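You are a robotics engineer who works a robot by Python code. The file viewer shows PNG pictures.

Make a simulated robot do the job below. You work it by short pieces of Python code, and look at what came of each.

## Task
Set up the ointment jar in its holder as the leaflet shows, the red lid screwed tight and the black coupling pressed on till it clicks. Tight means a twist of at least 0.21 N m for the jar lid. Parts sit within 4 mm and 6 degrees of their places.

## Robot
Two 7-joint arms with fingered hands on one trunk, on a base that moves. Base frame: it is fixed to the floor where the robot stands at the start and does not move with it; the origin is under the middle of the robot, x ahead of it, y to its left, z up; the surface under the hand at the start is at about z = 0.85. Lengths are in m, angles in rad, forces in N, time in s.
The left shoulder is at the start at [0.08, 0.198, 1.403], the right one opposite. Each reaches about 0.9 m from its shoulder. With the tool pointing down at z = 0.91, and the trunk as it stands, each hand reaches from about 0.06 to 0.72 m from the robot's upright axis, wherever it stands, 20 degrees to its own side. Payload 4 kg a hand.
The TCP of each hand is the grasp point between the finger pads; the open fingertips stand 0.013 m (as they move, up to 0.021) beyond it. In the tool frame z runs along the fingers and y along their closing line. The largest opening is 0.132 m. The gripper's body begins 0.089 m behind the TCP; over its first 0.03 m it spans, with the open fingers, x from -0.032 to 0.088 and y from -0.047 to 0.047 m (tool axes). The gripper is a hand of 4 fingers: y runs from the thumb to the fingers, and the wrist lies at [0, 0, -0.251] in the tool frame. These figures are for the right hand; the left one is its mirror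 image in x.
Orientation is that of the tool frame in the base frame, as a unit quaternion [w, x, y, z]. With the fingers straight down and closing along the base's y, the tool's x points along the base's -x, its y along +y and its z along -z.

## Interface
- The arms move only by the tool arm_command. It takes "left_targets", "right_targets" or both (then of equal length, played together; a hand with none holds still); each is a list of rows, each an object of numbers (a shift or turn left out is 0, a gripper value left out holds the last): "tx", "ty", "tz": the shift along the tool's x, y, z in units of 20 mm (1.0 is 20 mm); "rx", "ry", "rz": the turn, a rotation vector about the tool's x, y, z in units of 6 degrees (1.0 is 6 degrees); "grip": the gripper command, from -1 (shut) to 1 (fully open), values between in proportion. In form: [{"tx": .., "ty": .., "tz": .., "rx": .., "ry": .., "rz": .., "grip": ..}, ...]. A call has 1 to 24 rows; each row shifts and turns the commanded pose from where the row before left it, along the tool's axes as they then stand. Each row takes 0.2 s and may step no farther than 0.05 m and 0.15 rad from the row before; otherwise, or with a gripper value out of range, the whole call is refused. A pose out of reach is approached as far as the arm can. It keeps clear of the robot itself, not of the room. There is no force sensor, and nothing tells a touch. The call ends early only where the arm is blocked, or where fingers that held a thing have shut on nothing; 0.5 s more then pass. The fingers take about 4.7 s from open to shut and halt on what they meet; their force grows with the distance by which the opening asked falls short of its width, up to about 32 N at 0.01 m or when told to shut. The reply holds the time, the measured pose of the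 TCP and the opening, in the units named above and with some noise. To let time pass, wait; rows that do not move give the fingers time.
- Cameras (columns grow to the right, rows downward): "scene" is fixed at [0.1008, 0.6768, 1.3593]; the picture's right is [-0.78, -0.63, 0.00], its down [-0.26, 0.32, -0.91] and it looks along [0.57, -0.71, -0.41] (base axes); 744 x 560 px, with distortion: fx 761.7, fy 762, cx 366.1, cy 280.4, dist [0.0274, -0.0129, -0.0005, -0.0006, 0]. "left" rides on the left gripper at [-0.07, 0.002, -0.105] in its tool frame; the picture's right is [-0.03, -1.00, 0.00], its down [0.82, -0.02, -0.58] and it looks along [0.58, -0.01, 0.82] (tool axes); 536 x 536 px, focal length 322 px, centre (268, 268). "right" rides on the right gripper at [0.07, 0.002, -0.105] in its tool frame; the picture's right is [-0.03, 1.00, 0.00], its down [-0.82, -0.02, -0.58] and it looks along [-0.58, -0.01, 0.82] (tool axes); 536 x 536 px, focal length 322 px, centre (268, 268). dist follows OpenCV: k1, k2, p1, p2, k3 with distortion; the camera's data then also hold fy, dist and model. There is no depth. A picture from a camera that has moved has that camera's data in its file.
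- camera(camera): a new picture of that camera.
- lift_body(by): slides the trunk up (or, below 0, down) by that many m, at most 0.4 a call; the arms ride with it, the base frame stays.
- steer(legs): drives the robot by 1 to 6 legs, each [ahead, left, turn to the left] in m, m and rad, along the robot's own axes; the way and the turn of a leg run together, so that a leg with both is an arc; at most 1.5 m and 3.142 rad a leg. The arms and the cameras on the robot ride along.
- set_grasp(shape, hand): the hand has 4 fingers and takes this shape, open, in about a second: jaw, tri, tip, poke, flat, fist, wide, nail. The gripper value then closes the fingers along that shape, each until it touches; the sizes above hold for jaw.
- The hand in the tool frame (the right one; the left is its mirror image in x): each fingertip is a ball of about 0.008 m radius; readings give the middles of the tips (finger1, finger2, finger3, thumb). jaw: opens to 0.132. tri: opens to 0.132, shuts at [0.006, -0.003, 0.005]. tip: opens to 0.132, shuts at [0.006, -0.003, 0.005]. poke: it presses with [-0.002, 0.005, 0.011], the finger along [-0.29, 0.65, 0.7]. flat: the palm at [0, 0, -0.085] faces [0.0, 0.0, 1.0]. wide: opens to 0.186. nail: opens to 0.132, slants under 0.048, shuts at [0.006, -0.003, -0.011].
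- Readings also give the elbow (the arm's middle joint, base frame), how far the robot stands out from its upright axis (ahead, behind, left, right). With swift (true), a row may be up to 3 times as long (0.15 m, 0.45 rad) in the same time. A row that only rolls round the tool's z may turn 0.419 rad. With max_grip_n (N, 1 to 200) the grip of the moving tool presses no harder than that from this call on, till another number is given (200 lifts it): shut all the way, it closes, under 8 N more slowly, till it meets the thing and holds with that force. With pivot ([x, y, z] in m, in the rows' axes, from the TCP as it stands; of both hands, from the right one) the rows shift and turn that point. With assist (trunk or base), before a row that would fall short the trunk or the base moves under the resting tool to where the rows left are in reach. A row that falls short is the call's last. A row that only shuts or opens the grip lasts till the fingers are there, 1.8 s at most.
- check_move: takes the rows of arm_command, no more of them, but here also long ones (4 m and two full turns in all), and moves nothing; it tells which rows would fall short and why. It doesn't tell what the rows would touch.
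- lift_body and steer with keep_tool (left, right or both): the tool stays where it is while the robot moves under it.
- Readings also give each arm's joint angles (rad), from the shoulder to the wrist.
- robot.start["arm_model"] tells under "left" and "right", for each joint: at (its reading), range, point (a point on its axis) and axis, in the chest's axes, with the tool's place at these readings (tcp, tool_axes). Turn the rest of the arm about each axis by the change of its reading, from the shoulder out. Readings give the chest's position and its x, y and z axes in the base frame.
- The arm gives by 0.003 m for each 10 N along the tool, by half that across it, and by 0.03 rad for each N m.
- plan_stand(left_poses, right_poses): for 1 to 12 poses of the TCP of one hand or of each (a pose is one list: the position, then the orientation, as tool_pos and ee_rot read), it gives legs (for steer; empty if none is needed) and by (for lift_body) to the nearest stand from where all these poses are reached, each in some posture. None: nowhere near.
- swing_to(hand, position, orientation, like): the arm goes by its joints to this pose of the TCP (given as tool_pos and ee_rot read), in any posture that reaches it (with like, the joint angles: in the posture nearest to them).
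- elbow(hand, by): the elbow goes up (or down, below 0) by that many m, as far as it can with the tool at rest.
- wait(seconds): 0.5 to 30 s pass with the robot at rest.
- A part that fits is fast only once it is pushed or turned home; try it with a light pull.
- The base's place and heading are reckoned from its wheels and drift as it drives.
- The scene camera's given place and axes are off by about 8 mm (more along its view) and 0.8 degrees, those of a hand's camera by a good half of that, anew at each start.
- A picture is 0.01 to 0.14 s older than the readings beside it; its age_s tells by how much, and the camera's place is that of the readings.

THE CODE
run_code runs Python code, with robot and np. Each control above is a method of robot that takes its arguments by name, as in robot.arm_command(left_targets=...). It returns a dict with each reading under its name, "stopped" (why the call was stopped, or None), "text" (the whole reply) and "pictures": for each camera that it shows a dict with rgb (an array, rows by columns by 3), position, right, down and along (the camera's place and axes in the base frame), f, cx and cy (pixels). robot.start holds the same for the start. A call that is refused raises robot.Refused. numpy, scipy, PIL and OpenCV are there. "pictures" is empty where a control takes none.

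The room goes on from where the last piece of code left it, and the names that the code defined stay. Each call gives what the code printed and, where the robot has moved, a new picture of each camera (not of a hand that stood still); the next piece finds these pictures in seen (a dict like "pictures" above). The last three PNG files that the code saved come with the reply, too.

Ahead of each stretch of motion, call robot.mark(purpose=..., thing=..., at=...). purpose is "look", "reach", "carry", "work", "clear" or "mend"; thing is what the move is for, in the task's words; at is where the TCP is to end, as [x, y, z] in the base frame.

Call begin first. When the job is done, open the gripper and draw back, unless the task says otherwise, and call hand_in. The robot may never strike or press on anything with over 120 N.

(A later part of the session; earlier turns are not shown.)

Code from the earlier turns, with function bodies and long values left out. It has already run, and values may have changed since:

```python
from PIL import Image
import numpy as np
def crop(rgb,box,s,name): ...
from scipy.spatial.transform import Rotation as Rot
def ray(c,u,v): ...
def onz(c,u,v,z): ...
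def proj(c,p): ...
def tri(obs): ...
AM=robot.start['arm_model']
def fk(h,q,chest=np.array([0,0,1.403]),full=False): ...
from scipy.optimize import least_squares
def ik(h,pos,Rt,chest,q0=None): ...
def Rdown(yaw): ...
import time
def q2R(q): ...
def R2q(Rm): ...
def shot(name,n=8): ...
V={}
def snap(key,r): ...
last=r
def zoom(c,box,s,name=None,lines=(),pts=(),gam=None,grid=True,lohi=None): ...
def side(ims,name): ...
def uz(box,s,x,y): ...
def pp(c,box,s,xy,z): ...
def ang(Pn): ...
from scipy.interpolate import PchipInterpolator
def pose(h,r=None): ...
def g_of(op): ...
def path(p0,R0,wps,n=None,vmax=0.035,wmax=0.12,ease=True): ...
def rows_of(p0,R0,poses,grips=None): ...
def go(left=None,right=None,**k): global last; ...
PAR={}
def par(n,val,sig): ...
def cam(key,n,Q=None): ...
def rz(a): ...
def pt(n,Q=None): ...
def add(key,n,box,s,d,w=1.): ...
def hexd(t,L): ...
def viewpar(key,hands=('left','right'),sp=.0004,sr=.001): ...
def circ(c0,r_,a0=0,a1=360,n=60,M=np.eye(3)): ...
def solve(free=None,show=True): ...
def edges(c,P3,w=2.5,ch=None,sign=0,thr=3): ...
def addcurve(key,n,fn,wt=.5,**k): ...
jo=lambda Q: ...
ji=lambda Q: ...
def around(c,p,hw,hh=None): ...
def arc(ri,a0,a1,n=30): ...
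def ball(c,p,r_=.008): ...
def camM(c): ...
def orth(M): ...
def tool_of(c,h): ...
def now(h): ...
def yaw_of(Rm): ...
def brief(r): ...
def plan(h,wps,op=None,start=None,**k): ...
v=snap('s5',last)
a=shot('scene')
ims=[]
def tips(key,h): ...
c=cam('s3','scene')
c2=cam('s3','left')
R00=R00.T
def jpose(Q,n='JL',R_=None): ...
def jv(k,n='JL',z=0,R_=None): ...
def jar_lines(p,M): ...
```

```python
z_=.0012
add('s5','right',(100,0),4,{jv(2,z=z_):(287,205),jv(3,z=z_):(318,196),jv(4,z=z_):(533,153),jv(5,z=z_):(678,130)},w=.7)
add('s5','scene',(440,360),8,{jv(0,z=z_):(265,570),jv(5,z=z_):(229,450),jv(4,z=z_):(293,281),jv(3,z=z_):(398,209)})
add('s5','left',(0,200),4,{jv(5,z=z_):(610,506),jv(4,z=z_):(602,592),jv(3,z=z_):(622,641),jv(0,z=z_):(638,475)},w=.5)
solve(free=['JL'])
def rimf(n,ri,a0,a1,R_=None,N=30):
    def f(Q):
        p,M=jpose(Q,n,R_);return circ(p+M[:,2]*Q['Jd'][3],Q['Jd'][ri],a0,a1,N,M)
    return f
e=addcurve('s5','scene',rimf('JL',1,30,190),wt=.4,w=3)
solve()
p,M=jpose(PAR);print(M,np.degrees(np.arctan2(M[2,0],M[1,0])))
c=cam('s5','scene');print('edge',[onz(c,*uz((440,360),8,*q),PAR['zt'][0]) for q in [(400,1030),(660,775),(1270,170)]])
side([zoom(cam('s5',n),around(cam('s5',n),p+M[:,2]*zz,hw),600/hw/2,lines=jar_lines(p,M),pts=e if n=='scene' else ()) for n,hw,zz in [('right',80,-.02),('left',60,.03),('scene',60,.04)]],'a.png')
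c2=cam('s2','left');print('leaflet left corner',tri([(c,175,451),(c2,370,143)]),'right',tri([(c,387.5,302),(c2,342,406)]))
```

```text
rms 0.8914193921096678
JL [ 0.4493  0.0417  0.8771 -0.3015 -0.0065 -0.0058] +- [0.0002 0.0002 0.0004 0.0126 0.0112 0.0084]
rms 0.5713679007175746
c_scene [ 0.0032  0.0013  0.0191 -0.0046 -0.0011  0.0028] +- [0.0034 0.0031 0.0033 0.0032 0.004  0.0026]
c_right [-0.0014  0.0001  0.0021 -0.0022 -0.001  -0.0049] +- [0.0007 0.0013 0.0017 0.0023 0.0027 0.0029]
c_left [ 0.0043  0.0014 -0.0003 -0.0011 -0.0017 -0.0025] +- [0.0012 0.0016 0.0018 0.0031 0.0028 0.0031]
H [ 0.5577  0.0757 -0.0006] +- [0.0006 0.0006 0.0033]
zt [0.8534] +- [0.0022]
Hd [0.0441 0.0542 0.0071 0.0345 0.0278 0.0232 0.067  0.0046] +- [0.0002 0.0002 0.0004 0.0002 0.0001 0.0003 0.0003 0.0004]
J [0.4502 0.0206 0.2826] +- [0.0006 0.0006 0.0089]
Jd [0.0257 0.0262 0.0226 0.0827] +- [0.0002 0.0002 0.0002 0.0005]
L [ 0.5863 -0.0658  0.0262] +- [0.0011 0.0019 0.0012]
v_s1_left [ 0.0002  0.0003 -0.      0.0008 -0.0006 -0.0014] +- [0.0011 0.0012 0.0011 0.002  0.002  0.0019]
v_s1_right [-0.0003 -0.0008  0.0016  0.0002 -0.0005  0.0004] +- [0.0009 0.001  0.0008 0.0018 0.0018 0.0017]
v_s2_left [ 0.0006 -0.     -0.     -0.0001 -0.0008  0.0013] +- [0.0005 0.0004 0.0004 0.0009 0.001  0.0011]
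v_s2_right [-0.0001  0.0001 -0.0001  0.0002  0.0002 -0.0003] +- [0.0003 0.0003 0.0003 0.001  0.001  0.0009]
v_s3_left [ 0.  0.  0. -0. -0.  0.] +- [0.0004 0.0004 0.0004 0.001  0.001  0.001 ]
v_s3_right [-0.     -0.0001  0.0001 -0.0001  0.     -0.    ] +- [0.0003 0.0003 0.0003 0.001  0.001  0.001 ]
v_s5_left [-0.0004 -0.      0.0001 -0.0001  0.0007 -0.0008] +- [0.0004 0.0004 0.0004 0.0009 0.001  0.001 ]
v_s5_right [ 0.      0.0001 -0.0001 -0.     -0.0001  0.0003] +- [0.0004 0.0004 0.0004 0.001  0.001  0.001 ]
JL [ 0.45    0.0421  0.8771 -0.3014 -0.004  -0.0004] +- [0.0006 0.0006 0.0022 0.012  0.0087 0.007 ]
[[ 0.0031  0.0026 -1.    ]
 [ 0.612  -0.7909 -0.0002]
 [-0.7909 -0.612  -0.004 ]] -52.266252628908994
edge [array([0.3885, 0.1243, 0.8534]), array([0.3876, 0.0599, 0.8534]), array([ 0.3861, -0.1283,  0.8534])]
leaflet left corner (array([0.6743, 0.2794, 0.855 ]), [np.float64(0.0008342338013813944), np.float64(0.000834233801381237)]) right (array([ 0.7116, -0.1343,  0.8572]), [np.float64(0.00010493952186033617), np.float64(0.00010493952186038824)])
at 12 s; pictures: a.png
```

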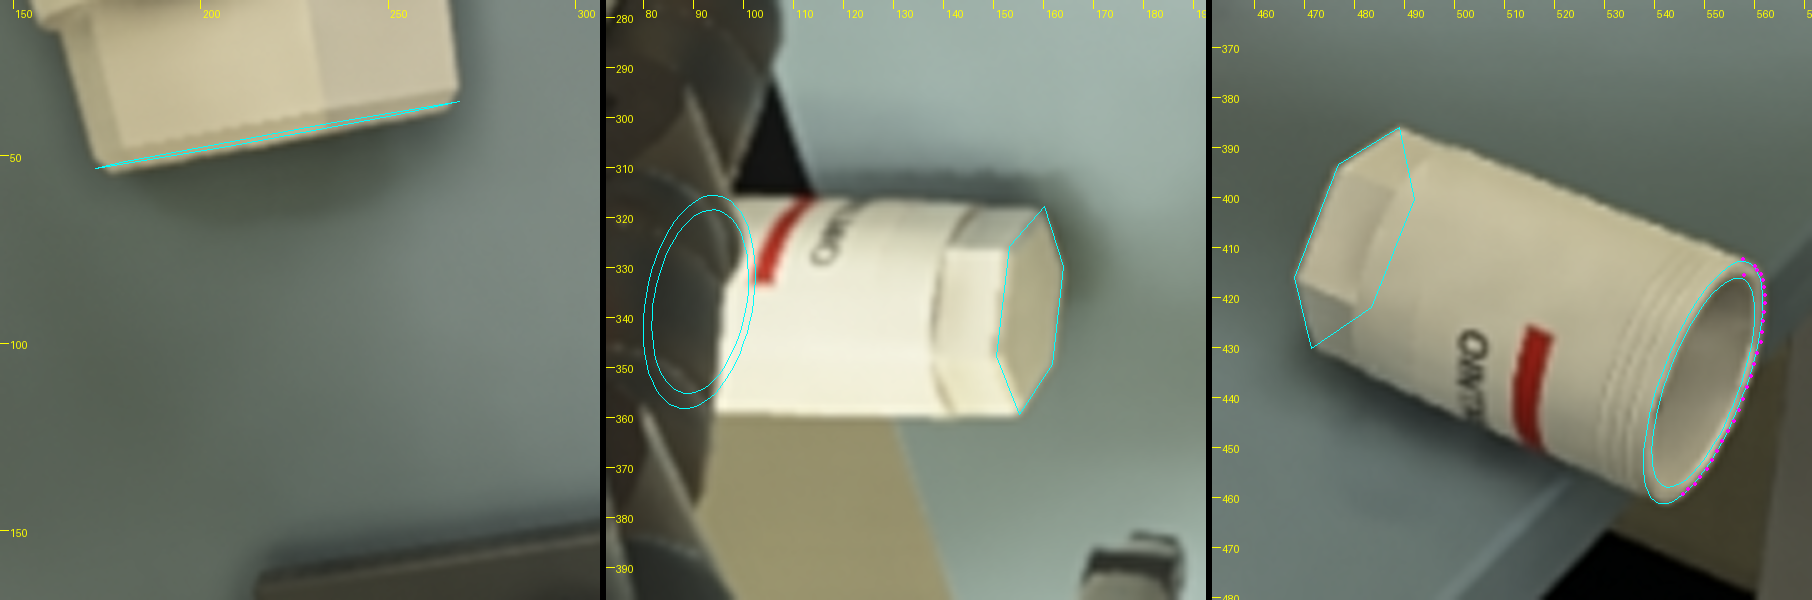

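```python
pJ,MJ=jpose(PAR)
def Ry(a): return Rot.from_euler('y',a,degrees=True).as_matrix()
def Rzd(a): return rz(np.radians(a))
Rg=Ry(-12)@Rdown(0);pg=pJ+MJ[:,2]*.050-Rg[:,2]*.0025
jt=Rg.T@(pJ-pg);jR=Rg.T@MJ
ch=np.array(last['chest position']);H=PAR['H']
qg,e=ik('right',pg,Rg,ch,last['right_joint angles']);print(pg,qg,e)
for lab in (0,60):
    Rf=Rzd(lab)@jR.T;pf=np.array([H[0],H[1],.885])-Rf@jt
    print('label',lab,pf,Rf[:,2],np.degrees(Rot.from_matrix(Rf@Rg.T).magnitude()))
    ps=path(pg,Rg,[(pg+[0.01,0,.05],Rg),(pf+[0,0,.03],Rf),(pf,Rf)],vmax=.02)
    q=qg
    for i,(p_,R_) in enumerate(ps):
        q,e=ik('right',p_,R_,ch,q)
        if i%3==0 or i==len(ps)-1: print(i,p_,q,round(e,4),'jar axis',(R_@jR)[:,2])
```

```text
[0.3995 0.0421 0.8794] [-0.8741 -0.7647  0.9501  1.4946  2.384   1.875   1.8401] 8.929784309850132e-06
label 0 [0.5557 0.0742 0.9355] [ 0.7742  0.5992 -0.204 ] 153.62598322393166
0 [0.4011 0.0421 0.8897] [-0.8693 -0.7757  0.9763  1.5055  2.3674  1.9101  1.8139] 0.0 jar axis [-1.     -0.0002 -0.004 ]
3 [0.4131 0.0422 0.9321] [-0.7916 -0.8113  1.0723  1.5573  2.3643  2.0259  1.7358] 0.0 jar axis [-0.9981  0.059   0.0182]
6 [0.4321 0.0445 0.942 ] [-0.5718 -0.7895  1.0018  1.6404  2.64    1.944   1.8675] 0.0 jar axis [-0.9492  0.2801  0.1431]
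9 [0.456  0.049  0.9498] [-0.3779 -0.5037  0.5181  1.9355  2.8523  1.98    1.9917] 0.0 jar axis [-0.8402  0.4454  0.3093]
12 [0.4821 0.0549 0.9558] [-0.3308 -0.0426 -0.2114  2.3404  2.8523  2.0988  2.2367] 0.0436 jar axis [-0.6847  0.5341  0.4959]
15 [0.5078 0.0613 0.9602] [-0.4244 -0.0464 -0.2115  2.38    2.8523  1.9119  2.7383] 0.0921 jar axis [-0.5024  0.535   0.6792]
18 [0.5304 0.0672 0.9631] [-0.3897 -0.0055 -0.2113  2.3981  2.8523  1.901   2.992 ] 0.1327 jar axis [-0.3163  0.448   0.8362]
21 [0.5471 0.0718 0.9648] [-0.2159  0.0802 -0.2113  2.416   2.8523  2.1403  2.992 ] 0.1921 jar axis [-0.1498  0.284   0.947 ]
24 [0.5553 0.0741 0.9655] [-0.0082  0.1075 -0.2114  2.4579  2.8523  2.3872  2.992 ] 0.2574 jar axis [-0.0241  0.0638  0.9977]
27 [0.5557 0.0742 0.9355] [ 0.0433  0.0879 -0.2114  2.4231  2.8523  2.4067  2.992 ] 0.2858 jar axis [-0. -0.  1.]
label 60 [0.558  0.0732 0.9355] [-0.1318  0.9701 -0.204 ] 115.79129371125569
0 [0.4009 0.0421 0.8895] [-0.8698 -0.7758  0.9758  1.5056  2.3677  1.9094  1.8148] 0.0 jar axis [-1.     -0.0002 -0.004 ]
3 [0.4131 0.0423 0.9324] [-0.7813 -0.7975  1.0968  1.5199  2.352   2.0703  1.6824] 0.0 jar axis [-0.9981  0.0411  0.0454]
6 [0.4374 0.0457 0.9442] [-0.5109 -0.6768  1.1174  1.4102  2.5638  2.2124  1.603 ] 0.0 jar axis [-0.9389  0.1961  0.283 ]
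9 [0.4703 0.0523 0.953 ] [-0.3018 -0.4833  1.0661  1.2329  2.7654  2.3275  1.6095] 0.0 jar axis [-0.8031  0.286   0.5226]
12 [0.5051 0.0602 0.9593] [-0.156   0.188  -0.0303  1.7411  2.8523  2.6086  1.6503] 0.0002 jar axis [-0.6072  0.3002  0.7356]
15 [0.5354 0.0676 0.9633] [-0.0344  0.3956 -0.2114  1.6272  2.8523  2.8271  1.6131] 0.0488 jar axis [-0.3746  0.237   0.8964]
18 [0.5546 0.0724 0.9652] [ 0.0321  0.4775 -0.2112  1.4242  2.8523  2.8523  1.6818] 0.1094 jar axis [-0.1332  0.1038  0.9856]
21 [0.558  0.0732 0.9464] [ 0.1091  0.6371 -0.3936  1.2418  2.8523  2.8523  1.5978] 0.1491 jar axis [ 0. -0.  1.]
22 [0.558  0.0732 0.9355] [ 0.1196  0.544  -0.2118  1.1206  2.8523  2.8523  1.5657] 0.1492 jar axis [ 0. -0.  1.]
at 12 s; pictures: none, as the robot has not moved
```

```python
rng=np.random.default_rng(0)
def iks(h,p,Rm,ch,qref,N=25):
    lo,hi=np.array(AM[h]['range']).T;out=[]
    for i in range(N):
        q0=np.array(qref,float).copy();q0[4:]=rng.uniform(lo[4:],hi[4:])
        q,e=ik(h,p,Rm,ch,q0)
        if e<1e-3 and not any(np.abs(q-o)[4:].max()<.6 for o in out): out.append(q)
    return out
print('grasp',iks('right',pg,Rg,ch,qg))
for lab in (-120,-60,0,60):
    Rf=Rzd(lab)@jR.T;pf=np.array([H[0],H[1],.885])-Rf@jt
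    print('label',lab,Rf[:,2],np.degrees(Rot.from_matrix(Rf@Rg.T).as_rotvec()))
    for q in iks('right',pf,Rf,ch,[-.5,-.6,.6,1.5,0,0,0]): print('   ',q,fk('right',q,ch,True)[2][3])
```

```text
grasp [array([-0.8743, -0.9168,  1.2222,  1.2829,  0.3795, -1.7508, -0.1487]), array([-0.8741, -0.6287,  0.7091,  1.6672,  2.3362,  1.9697,  1.7816])]
label -120 [ 0.1318 -0.9701 -0.204 ] [-75.1255  65.5999  74.8113]
label -60 [ 0.906  -0.3709 -0.204 ] [-115.3191   22.6824  114.8521]
    [-1.15   -0.1302  0.472   0.9877 -0.8151 -1.8004 -2.3488] [ 0.2101 -0.0927  1.0946]
    [-1.1501 -0.1919  0.641   0.8378  1.2028  1.7895 -0.2853] [ 0.2121 -0.0882  1.1068]
label 0 [ 0.7742  0.5992 -0.204 ] [ 105.786    36.1617 -105.3689]
    [-0.4153 -0.7348  0.6883  1.3104  2.0181 -0.296  -0.3599] [ 0.1049 -0.1892  1.1132]
    [-0.4153 -0.8918  1.0415  1.0117 -0.9807  0.3564  2.2981] [ 0.118  -0.1834  1.1411]
label 60 [-0.1318  0.9701 -0.204 ] [ 63.703   72.9531 -63.4618]
    [ 0.0373  0.0333  0.9088  0.1071  1.9552 -1.974   0.1034] [ 0.3446 -0.1613  1.1699]
    [ 0.0374  0.1315  0.3006  0.866  -2.5146  2.0672  2.1401] [ 0.3071 -0.1599  1.1035]
at 12 s; pictures: none, as the robot has not moved
```

```python
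def swingroll(Ra,Rb,s,sign=None):
    za,zb=Ra[:,2],Rb[:,2];ax=np.cross(za,zb);n_=np.linalg.norm(ax)
    w=ax/n_*np.arctan2(n_,za@zb) if n_>1e-9 else np.zeros(3)
    Mx=(Rot.from_rotvec(w).as_matrix()@Ra).T@Rb;ro=np.arctan2(Mx[1,0],Mx[0,0])
    if sign and np.sign(ro)!=sign: ro+=sign*2*np.pi
    return Rot.from_rotvec(w*s).as_matrix()@Ra@rz(ro*s)
Rf=Rzd(-60)@jR.T;pf=np.array([H[0],H[1],.885])-Rf@jt
pre=pg-Rg[:,2]*.055;up=pg+[0.01,0,.04]
wp=[(up*(1-s)+(pf+[0,0,.012])*s+[0,0,.035*np.sin(np.pi*s)**.7],swingroll(Rg,Rf,s)) for s in np.linspace(0,1,9)[1:]]
q=qg
for p_,R_ in wp:
    q,e=ik('right',p_,R_,ch,q);print(p_,q,round(e,4),'wrist',p_-.251*R_[:,2])
p0,R0=now('right')
print(robot.check_move(right_targets=rows_of(p0,R0,[(pre,Rg),(pg,Rg),(up,Rg)]+wp+[(pf-[0,0,.024],Rf)]))['text'])
rr=plan('right',[(pre+[.03,0,.02],Rg),(pre,Rg)],n=11,op=(.085,.085))
robot.mark(purpose='mend',thing='ointment jar',at=pre.tolist())
r=go(None,rr,max_grip_n=200);v=snap('s6',r)
```

```text
[0.4277 0.0464 0.9408] [-0.931  -0.825   1.1483  1.4673  2.1753  1.9903  1.4568] 0.0 wrist [0.3433 0.0612 1.1767]
[0.446  0.0508 0.9539] [-1.0066 -0.8276  1.2072  1.388   2.0398  1.9521  1.1965] 0.0 wrist [0.3311 0.0799 1.1751]
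[0.4642 0.0551 0.963 ] [-1.0688 -0.8127  1.2505  1.2834  1.9072  1.9086  0.9416] 0.0 wrist [0.3213 0.0981 1.1649]
[0.4824 0.0594 0.9684] [-1.1159 -0.7765  1.2737  1.1576  1.7761  1.8636  0.6935] 0.0 wrist [0.3146 0.1152 1.1465]
[0.5007 0.0637 0.9701] [-1.1473 -0.716   1.2739  1.0118  1.6443  1.8205  0.4547] 0.0 wrist [0.3115 0.1312 1.1206]
[0.5189 0.068  0.9679] [-1.163  -0.6263  1.2447  0.8487  1.5078  1.785   0.2263] 0.0 wrist [0.3125 0.1458 1.0877]
[0.5372 0.0723 0.9619] [-1.1636 -0.5005  1.1762  0.6704  1.3626  1.7643  0.01  ] 0.0 wrist [0.3179 0.1587 1.0483]
[0.5554 0.0766 0.9475] [-1.15   -0.3137  1.0336  0.4721  1.2046  1.7657 -0.1808] 0.0 wrist [0.328  0.1697 0.9987]
every row is in reach
right fingertips at the last pose, as now bent (base frame): [[0.561, 0.067, 0.928], [0.553, 0.068, 0.893], [0.56, 0.082, 0.892], [0.566, 0.08, 0.929]]
t 14.8 stopped None chest [0.1023, 0.0416, 1.4072]
left [0.5798 0.284  1.0512] (read [0.5785, 0.2865, 1.0523] ) z [ 0.0013 -0.0003 -1.    ] yaw 90.09 op 0.1319 q [0.113, -0.323, 1.395, 0.963, 1.936, 2.765, -1.319]
right [0.3887 0.0414 0.9327] (read [0.3878, 0.0413, 0.9325] ) z [ 0.2053 -0.0003 -0.9787] yaw 0.24 op 0.0844 q [-0.906, -0.826, 1.037, 1.616, 2.26, 2.096, 1.726]
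at 15 s; pictures: scene, right
```

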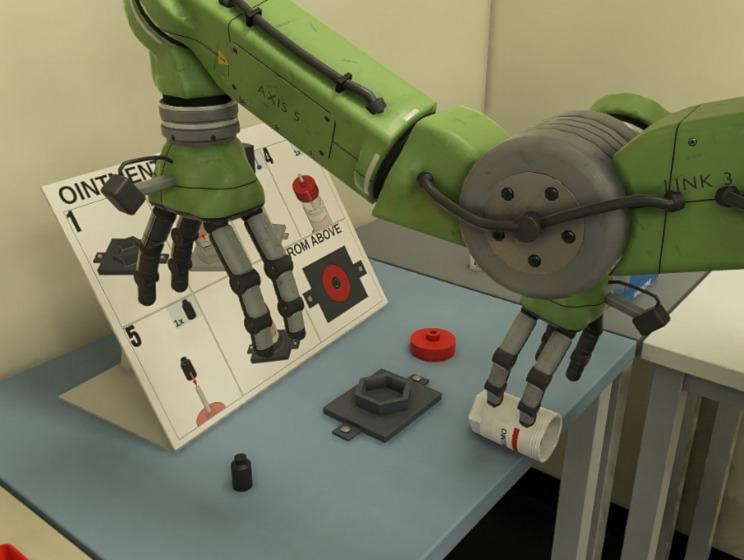

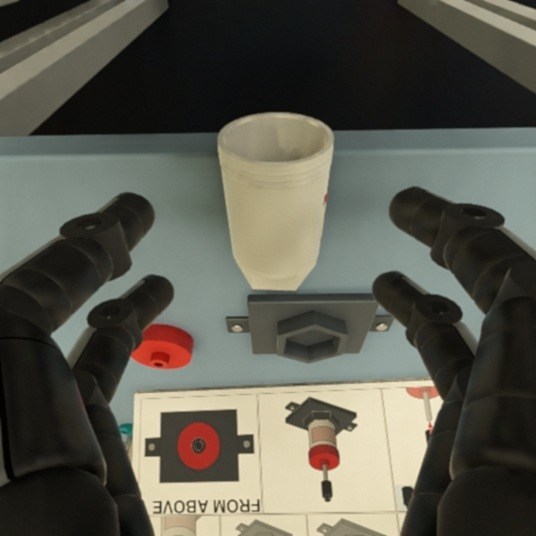

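```python
c=cam('s6','right')
hl=lambda:[np.array([pt(('o',i)) for i in range(7)]),np.array([pt(('i',i)) for i in range(7)])]
zoom(c,(110,95,410,385),4.5,'a.png',lines=jar_lines(*jpose(PAR)),gam=.8)
print(v['r']['right_fingertips'])
```

```text
[[0.0179, 0.0498, 0.0048], [-0.0177, 0.0502, 0.005], [-0.0179, -0.0497, 0.0053], [0.0194, -0.0499, 0.004]]
at 15 s; pictures: a.png
```

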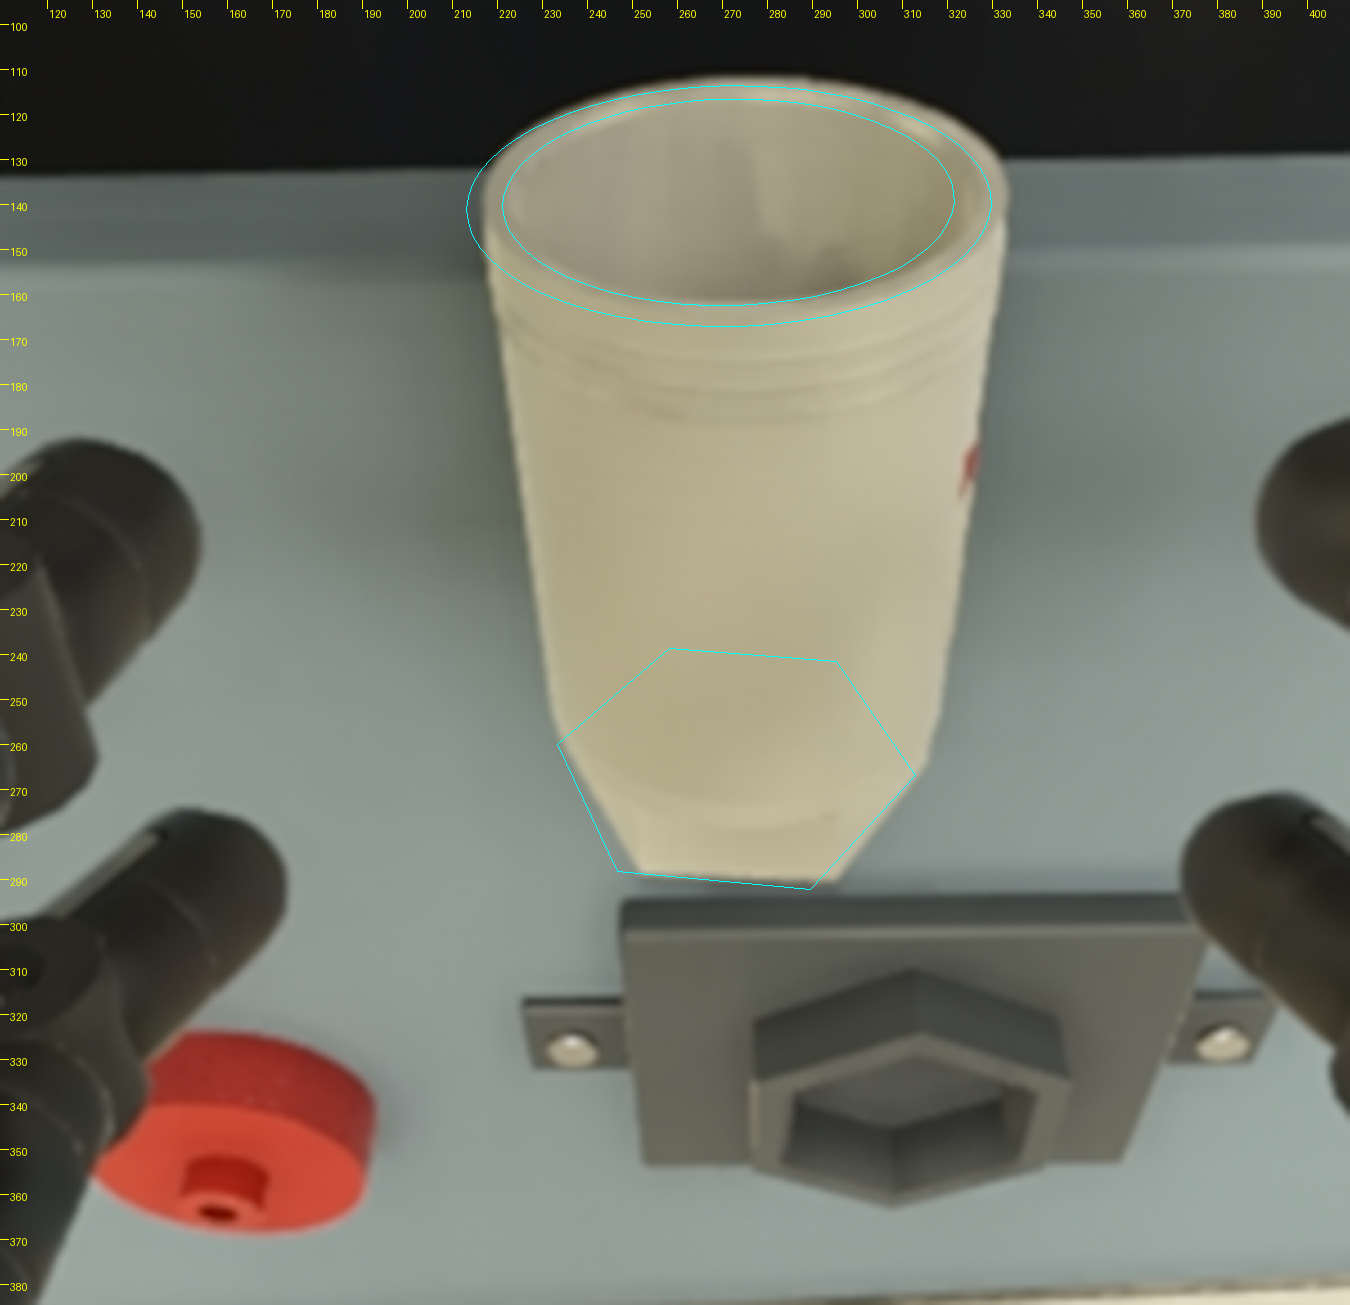

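```python
viewpar('s6')
add('s6','right',(110,95),4.5,{('pt',-1,-1):(619,932),('pt',1,-1):(643,1165),('pt',1,1):(1122,1162),('s',-1):(572,1050),('s',1):(1222,1043),('lid',):(217,1213),('o',3):(922,1033),('o',4):(752,1083),('o',2):(1073,1080),('o',5):(752,1172),('o',0):(890,1209),('o',1):(1046,1168),('i',3):(920,1053),('i',4):(792,1092),('i',2):(1037,1089),('i',5):(780,1163),('i',0):(893,1193),('i',1):(1021,1160)})
solve(show=['H','Hd','zt','L','c_right','JL'])
pJ,MJ=jpose(PAR);pg=pJ+[0,.002,0]+MJ[:,2]*.050-Rg[:,2]*.0025;print(pg)
rr=plan('right',[(pg,Rg)],n=5,op=(.085,.074))+[{'grip':g_of(.044)}]
robot.mark(purpose='mend',thing='ointment jar',at=pg.tolist())
r=go(None,rr);print(r['right_fingertips']);v=snap('s7',r)
```

```text
rms 0.5862713568135506
c_right [-0.0018 -0.0001  0.0026 -0.0029  0.0007 -0.0048] +- [0.0006 0.0012 0.0016 0.0019 0.0024 0.0023]
H [ 0.5579  0.0755 -0.0008] +- [0.0005 0.0005 0.0028]
zt [0.8524] +- [0.0018]
Hd [0.0442 0.0543 0.0073 0.0347 0.0278 0.0233 0.0671 0.0047] +- [0.0002 0.0002 0.0003 0.0001 0.0001 0.0003 0.0003 0.0004]
L [ 0.5869 -0.0679  0.0255] +- [0.0009 0.0009 0.0006]
JL [ 0.4501  0.0418  0.8762 -0.3003 -0.0047  0.0001] +- [0.0005 0.0005 0.0019 0.0119 0.0086 0.0068]
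[0.3995 0.0438 0.8784]
t 17.6 stopped None chest [0.1025, 0.0418, 1.4072]
left [0.5798 0.2842 1.0511] (read [0.5786, 0.2867, 1.0522] ) z [ 0.0012 -0.0004 -1.    ] yaw 90.09 op 0.1319 q [0.113, -0.323, 1.396, 0.963, 1.936, 2.765, -1.319]
right [0.3999 0.0453 0.8779] (read [0.3995, 0.0436, 0.8798] ) z [ 0.2081  0.0033 -0.9781] yaw -0.14 op 0.0466 q [-0.878, -0.719, 0.88, 1.543, 2.368, 1.904, 1.833]
[[0.0186, 0.031, 0.0045], [-0.0181, 0.0307, 0.0047], [-0.0185, -0.0309, 0.0057], [0.0198, -0.0306, 0.0046]]
at 18 s; pictures: scene, right
```

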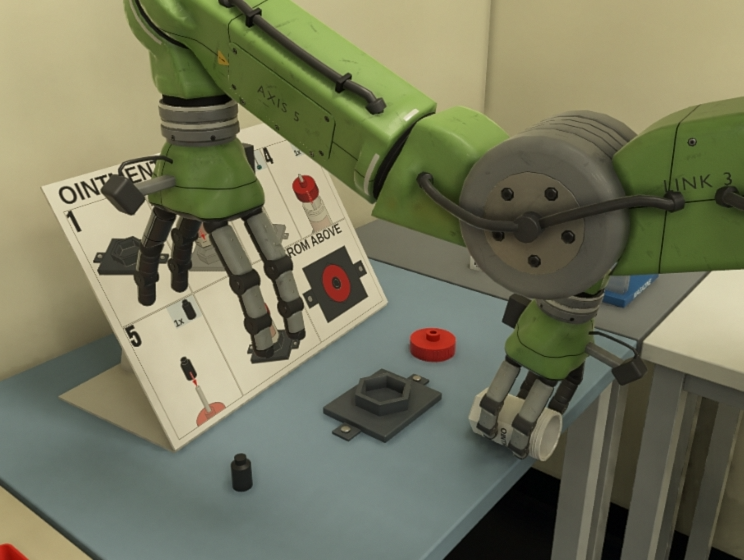

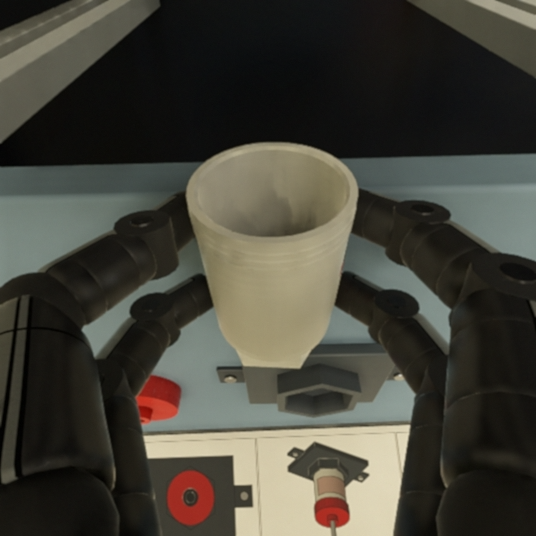

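```python
p0,R0=now('right');up=p0+[.025,0,.022]
rr=[{'grip':g_of(.038)}]+plan('right',[(p0+[.003,0,.01],R0),(up,R0)],n=4)
robot.mark(purpose='mend',thing='ointment jar',at=up.tolist())
r=go(None,rr);print(r['right_fingertips']);a=shot('right',2);v=snap('s8',r);time.sleep(2);b=shot('right',4)
side([zoom(x,(150,120,390,390),2.5) for x in (V['s7']['right'],a,b)],'a.png')
```

```text
t 19.1 stopped None chest [0.1019, 0.0417, 1.4092]
left [0.58   0.2843 1.0511] (read [0.5787, 0.2868, 1.0522] ) z [ 0.0016 -0.0004 -1.    ] yaw 90.11 op 0.1319 q [0.113, -0.321, 1.382, 0.974, 1.941, 2.758, -1.314]
right [0.4242 0.0447 0.9009] (read [0.4227, 0.0431, 0.9003] ) z [ 0.2077  0.0013 -0.9782] yaw -0.16 op 0.0461 q [-0.81, -0.695, 0.941, 1.51, 2.347, 1.963, 1.728]
[[0.0185, 0.0302, 0.0051], [-0.0181, 0.0298, 0.0053], [-0.0185, -0.0302, 0.0039], [0.0177, -0.0296, 0.003]]
at 19 s; pictures: scene, right, a.png
```

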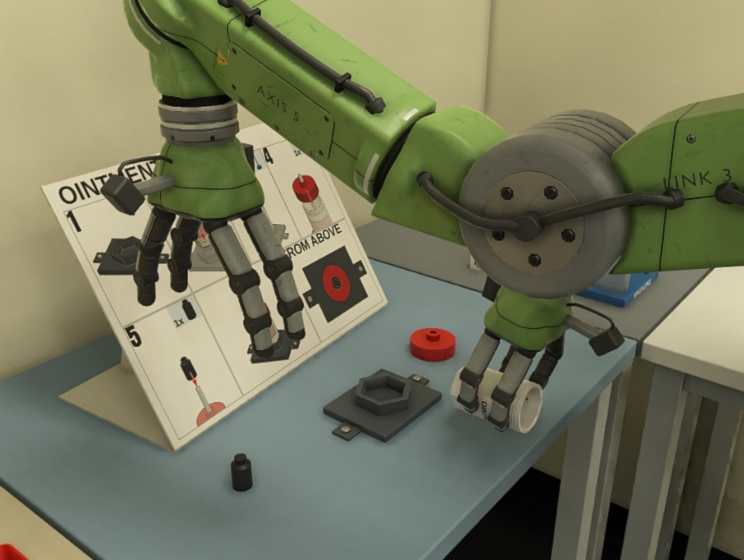

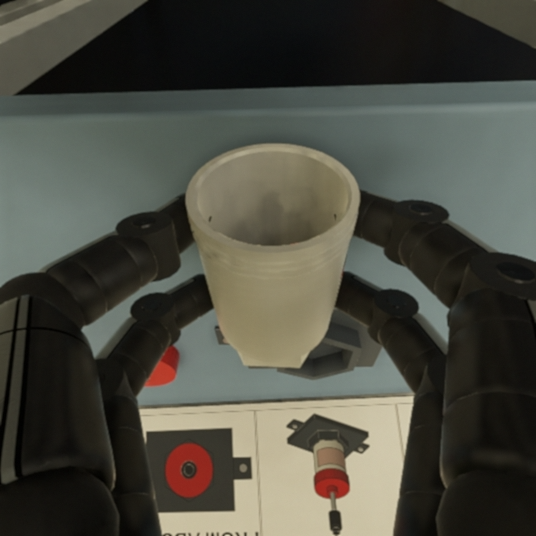

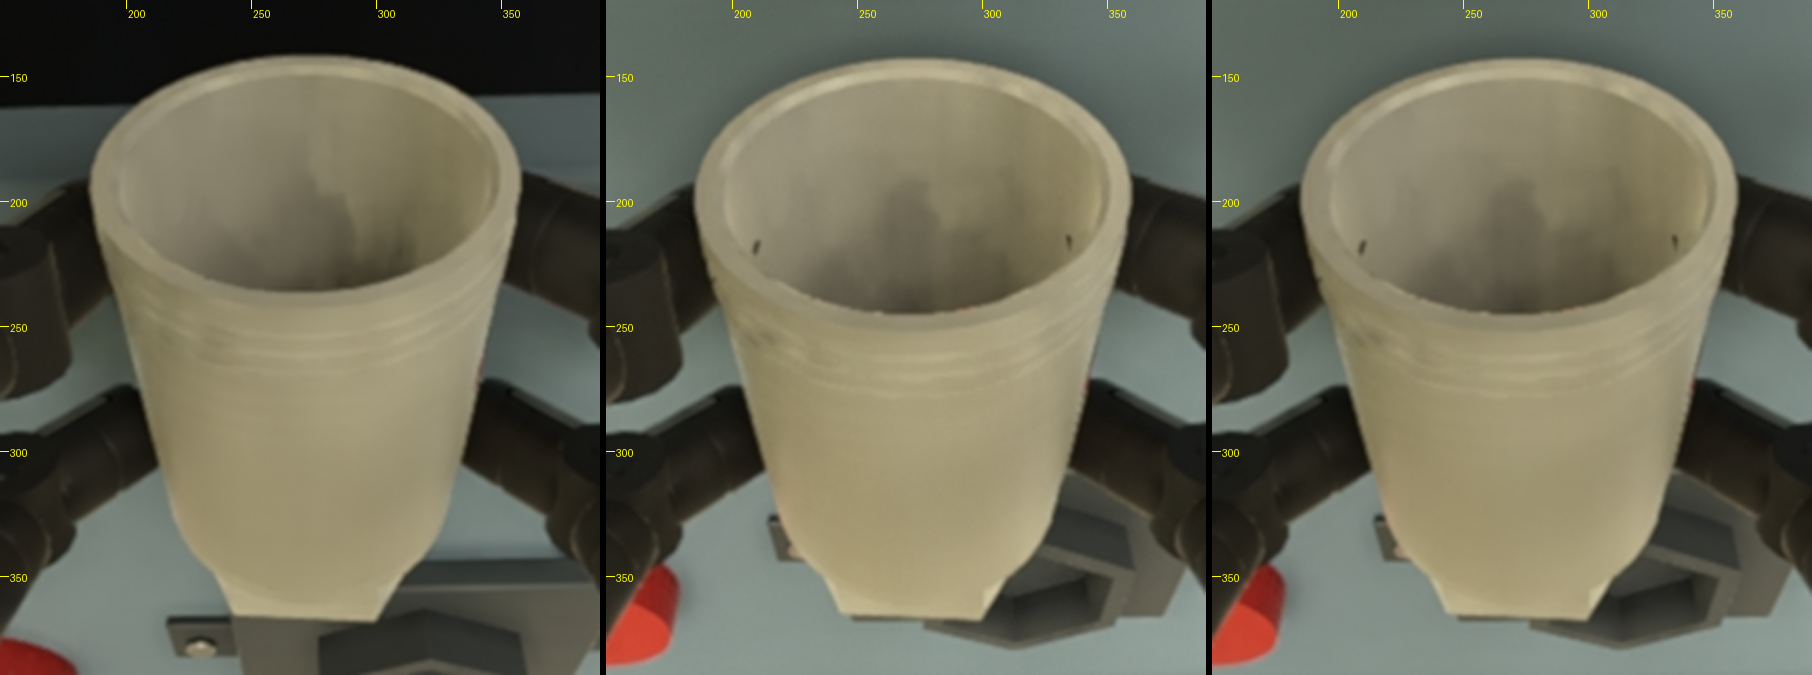

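```python
def fit_edges(views,curves,x0,sig,iters=(6,3,2,1.5),pts=(),verbose=True):
    """curves: list of (view index, fn(x,c)->3D points, edge kwargs); pts: (view index, fn(x)->point, uv)"""
    x=np.array(x0,float);sig=np.array(sig,float)
    for w in iters:
        E=[(i,fn)+edges(views[i],fn(x,views[i]),w=min(w,kw.get('wmax',99)),**{a:b for a,b in kw.items() if a not in('wt','wmax')})+(kw.get('wt',1),) for i,fn,kw in curves]
        def f(y): return np.concatenate([wt*((proj(views[i],fn(y,views[i])[idx])-uv)*nr).sum(1) for i,fn,idx,uv,nr,wt in E]+[2*(proj(views[i],fn(y))[0]-uv) for i,fn,uv in pts]+[(y-x0)/sig*.5])
        s=least_squares(f,x,loss='cauchy',f_scale=max(.4,w/4),x_scale=sig);x=s.x
    sd=np.sqrt(np.diag(np.linalg.inv(s.jac.T@s.jac)))*.5
    if verbose: print('fit',x,'sd',sd,'med res %.2f'%np.median(np.abs(s.fun)),[len(e[2]) for e in E])
    return x,{i:np.concatenate([e[3] for e in E if e[0]==i]+[np.zeros((0,2))]) for i in range(len(views))}
def sil(c,p,ax,r_,h0,h1,sgn,n=25):
    d=c['position']-p;d=d-ax*(d@ax);D=np.linalg.norm(d);d/=D;e=np.cross(ax,d)
    o=p+r_*(d*r_/D+sgn*e*np.sqrt(1-(r_/D)**2));return o+np.linspace(h0,h1,n)[:,None]*ax
def inhand(key,x0=np.zeros(6),iters=(10,6,3,2,1.5)):
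    c=cam(key,'right');tp,tR=tool_of(V[key]['right'],'right');d=PAR['Jd']
    def ps(x): return tp+tR@(jt+x[:3]),tR@Rot.from_rotvec(x[3:]).as_matrix()@jR
    def rim(x,c): p,M=ps(x);return circ(p+M[:,2]*d[3],d[1],-50,125,40,M)
    def rin(x,c): p,M=ps(x);return circ(p+M[:,2]*d[3],.0238,160,275,25,M)
    def sd(s): return lambda x,c:sil(c,ps(x)[0],ps(x)[1][:,2],d[1],.017,.07,s)
    def he(k): return lambda x,c:np.linspace(*[ps(x)[0]+ps(x)[1]@(rz(j*np.pi/3)@[d[0],0,.0012]) for j in(k,k+1)],20)[3:-3]
    x,E=fit_edges([c],[(0,rim,{}),(0,rin,{'wt':.5}),(0,sd(1),{}),(0,sd(-1),{}),(0,he(3),{})],x0,[.004]*3+[.1]*3,iters)
    p,M=ps(x);return x,p,M,zoom(c,(150,120,390,390),2.5,lines=jar_lines(p,M),pts=E[0])
x7,_,_,i7=inhand('s7');x8,_,_,i8=inhand('s8',x7)
r=robot.wait(seconds=1.0);last=r;print(r['t'],r['right_opening'],r['right_fingertips']);snap('s9',r)
x9,_,_,i9=inhand('s9',x8);side([i7,i8,i9],'a.png')
```

```text
fit [ 0.0004  0.0004 -0.0005  0.0676  0.0228 -0.0146] sd [0.0001 0.0001 0.0001 0.0127 0.0014 0.0035] med res 0.19 [40, 24, 25, 25, 14]
fit [ 0.0003  0.0005  0.0004  0.0749  0.0575 -0.0169] sd [0.0001 0.0001 0.0001 0.0122 0.0014 0.0035] med res 0.18 [40, 24, 25, 25, 14]
20.1 0.0461 [[0.0185, 0.0302, 0.0051], [-0.0181, 0.0298, 0.0053], [-0.0185, -0.0302, 0.0039], [0.0177, -0.0296, 0.003]]
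fit [ 0.0003  0.0005  0.0004  0.0692  0.0581 -0.0157] sd [0.0001 0.0001 0.0001 0.0128 0.0014 0.0035] med res 0.18 [40, 24, 25, 25, 14]
at 20 s; pictures: scene, a.png
```

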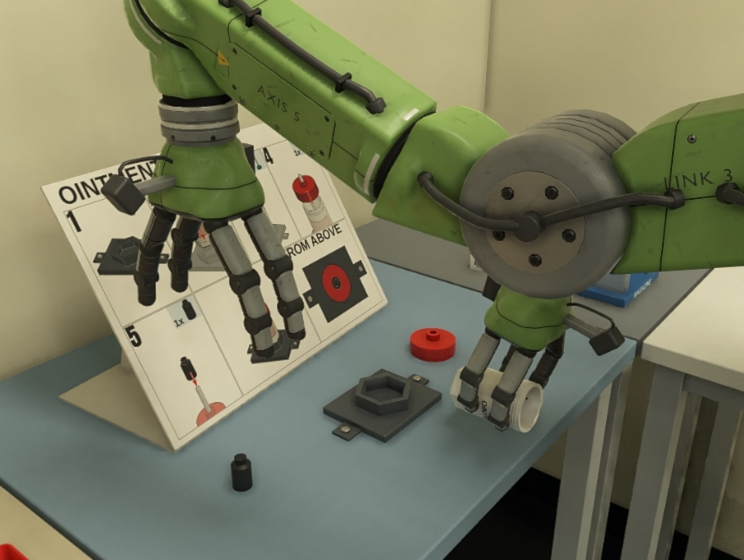

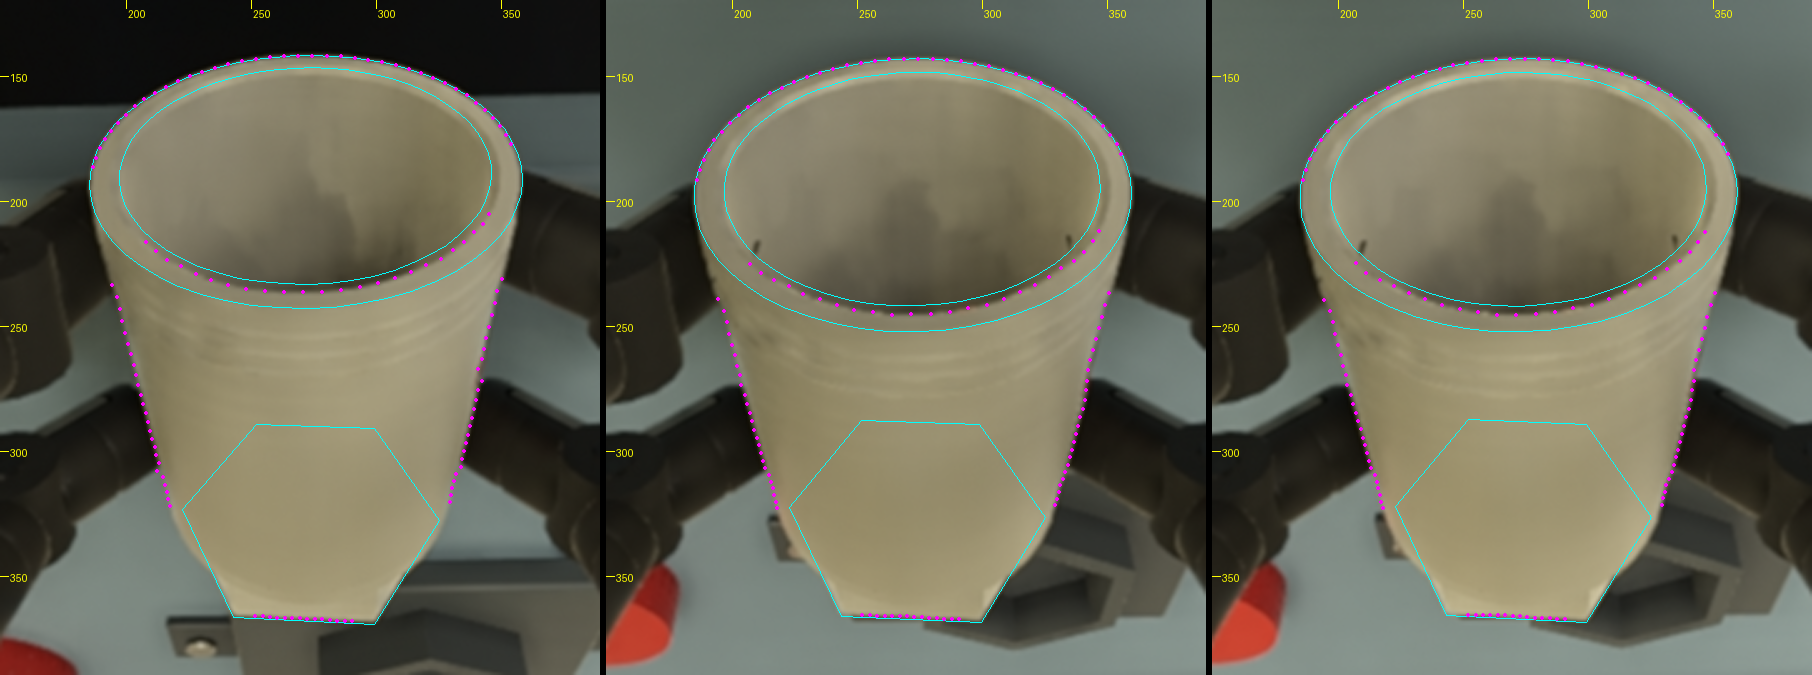

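```python
H=PAR['H'];jt1=jt+x9[:3];jR1=Rot.from_rotvec(x9[3:]).as_matrix()@jR
Rf=Rzd(-60)@jR1.T;pf=np.array([H[0],H[1],.883])-Rf@jt1;print(pf,Rf[:,2])
p0,R0=now('right')
w=np.ones(24);w[0]=w[-1]=.4;w[1]=w[-2]=.85;ss=np.cumsum(w)/w.sum()
fz=PchipInterpolator([0,.25,.6,.9,1],[p0[2],.945,.958,pf[2]+.012,pf[2]]);fs=PchipInterpolator([0,.5,.9,1],[0,.58,.98,1])
ps=[(np.r_[(p0+(pf-p0)*fs(s))[:2],fz(s)],swingroll(R0,Rf,s)) for s in ss]
rr=rows_of(p0,R0,ps);print(max(np.linalg.norm([x['rx'],x['ry'],x['rz']]) for x in rr)*np.pi/30,sum(x['rz'] for x in rr)*6)
t=robot.check_move(right_targets=rr)['text'];print(t)
assert 'every row' in t
robot.mark(purpose='carry',thing='ointment jar',at=pf.tolist())
r=go(None,rr);print(r['right_fingertips']);v=snap('s10',r);Image.fromarray(v['left']['rgb']).save('a.png')
```

```text
[0.5581 0.0759 0.9334] [ 0.8652 -0.4284 -0.2605]
0.13210551791758213 -157.71264000000002
every row is in reach
right fingertips at the last pose, as now bent (base frame): [[0.551, 0.045, 0.95], [0.544, 0.049, 0.915], [0.57, 0.103, 0.915], [0.578, 0.098, 0.95]]
t 25.3 stopped None chest [0.1024, 0.0423, 1.4063]
left [0.5798 0.2847 1.051 ] (read [0.5786, 0.2873, 1.052] ) z [ 0.0013 -0.0009 -1.    ] yaw 90.09 op 0.1319 q [0.113, -0.323, 1.391, 0.97, 1.929, 2.773, -1.328]
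right [0.5571 0.0775 0.9322] (read [0.5576, 0.0764, 0.9333] ) z [ 0.8671 -0.4265 -0.2572] yaw 153.76 op 0.0459 q [-1.133, -0.213, 0.902, 0.534, 1.251, 1.815, -0.223]
[[0.0185, 0.0302, 0.0051], [-0.0181, 0.0298, 0.0053], [-0.0185, -0.0302, 0.0039], [0.0177, -0.0296, 0.003]]
at 25 s; pictures: scene, right, a.png
```

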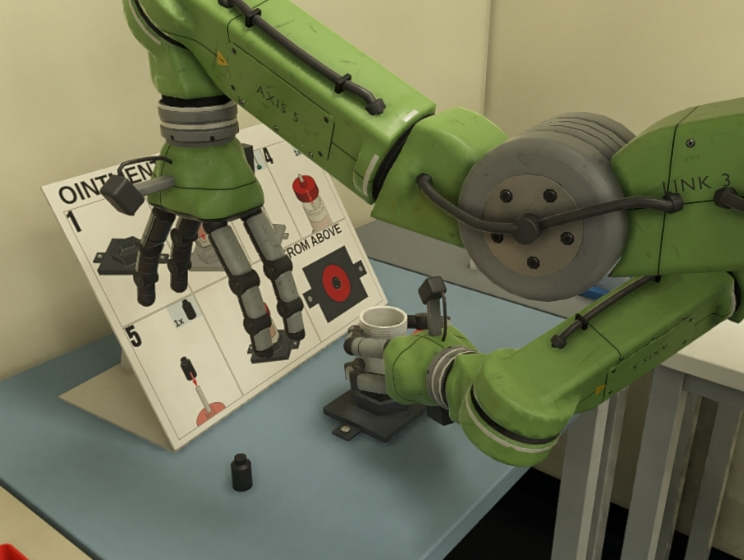

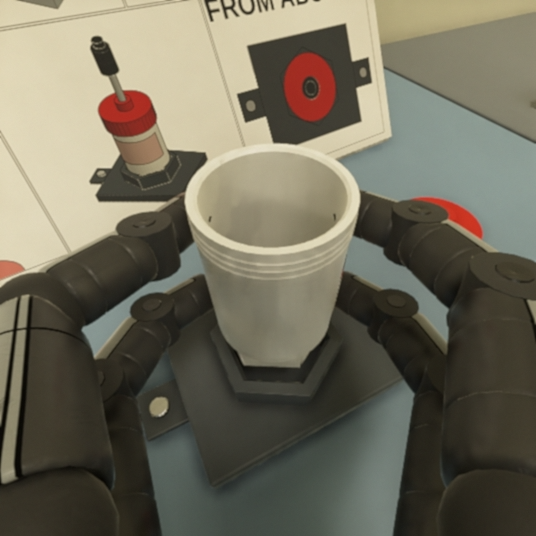

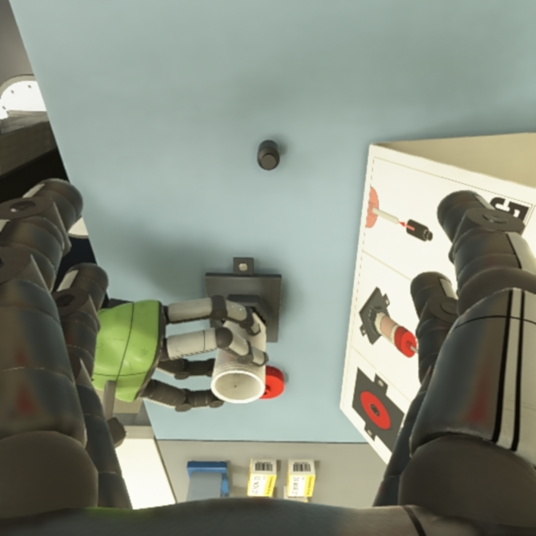

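```python
x10,pj,Mj,im=inhand('s10',x9,iters=(3,2,1.5));print(pj,Mj[:,2],np.degrees(np.arctan2(Mj[1,0],Mj[0,0])),H)
c=cam('s10','right')
zoom(c,(130,290,420,500),5,'a.png',gam=.6)
zoom(c,(130,290,420,500),5,'b.png',gam=.6,lines=hl()+jar_lines(pj,Mj))
side([zoom(cam('s10',n),around(cam('s10',n),pj+[0,0,.035],55,70),6,lines=jar_lines(pj,Mj),gam=.7) for n in('scene','left')],'c.png')
```

```text
fit [ 0.0003  0.0005  0.0004  0.0802  0.0621 -0.02  ] sd [0.0001 0.0001 0.0001 0.0121 0.0017 0.0035] med res 0.14 [40, 22, 25, 25, 14]
[0.5571 0.0771 0.8818] [-0.0077  0.0012  1.    ] -59.24323480481101 [ 0.5579  0.0755 -0.0008]
at 25 s; pictures: a.png, b.png, c.png
```

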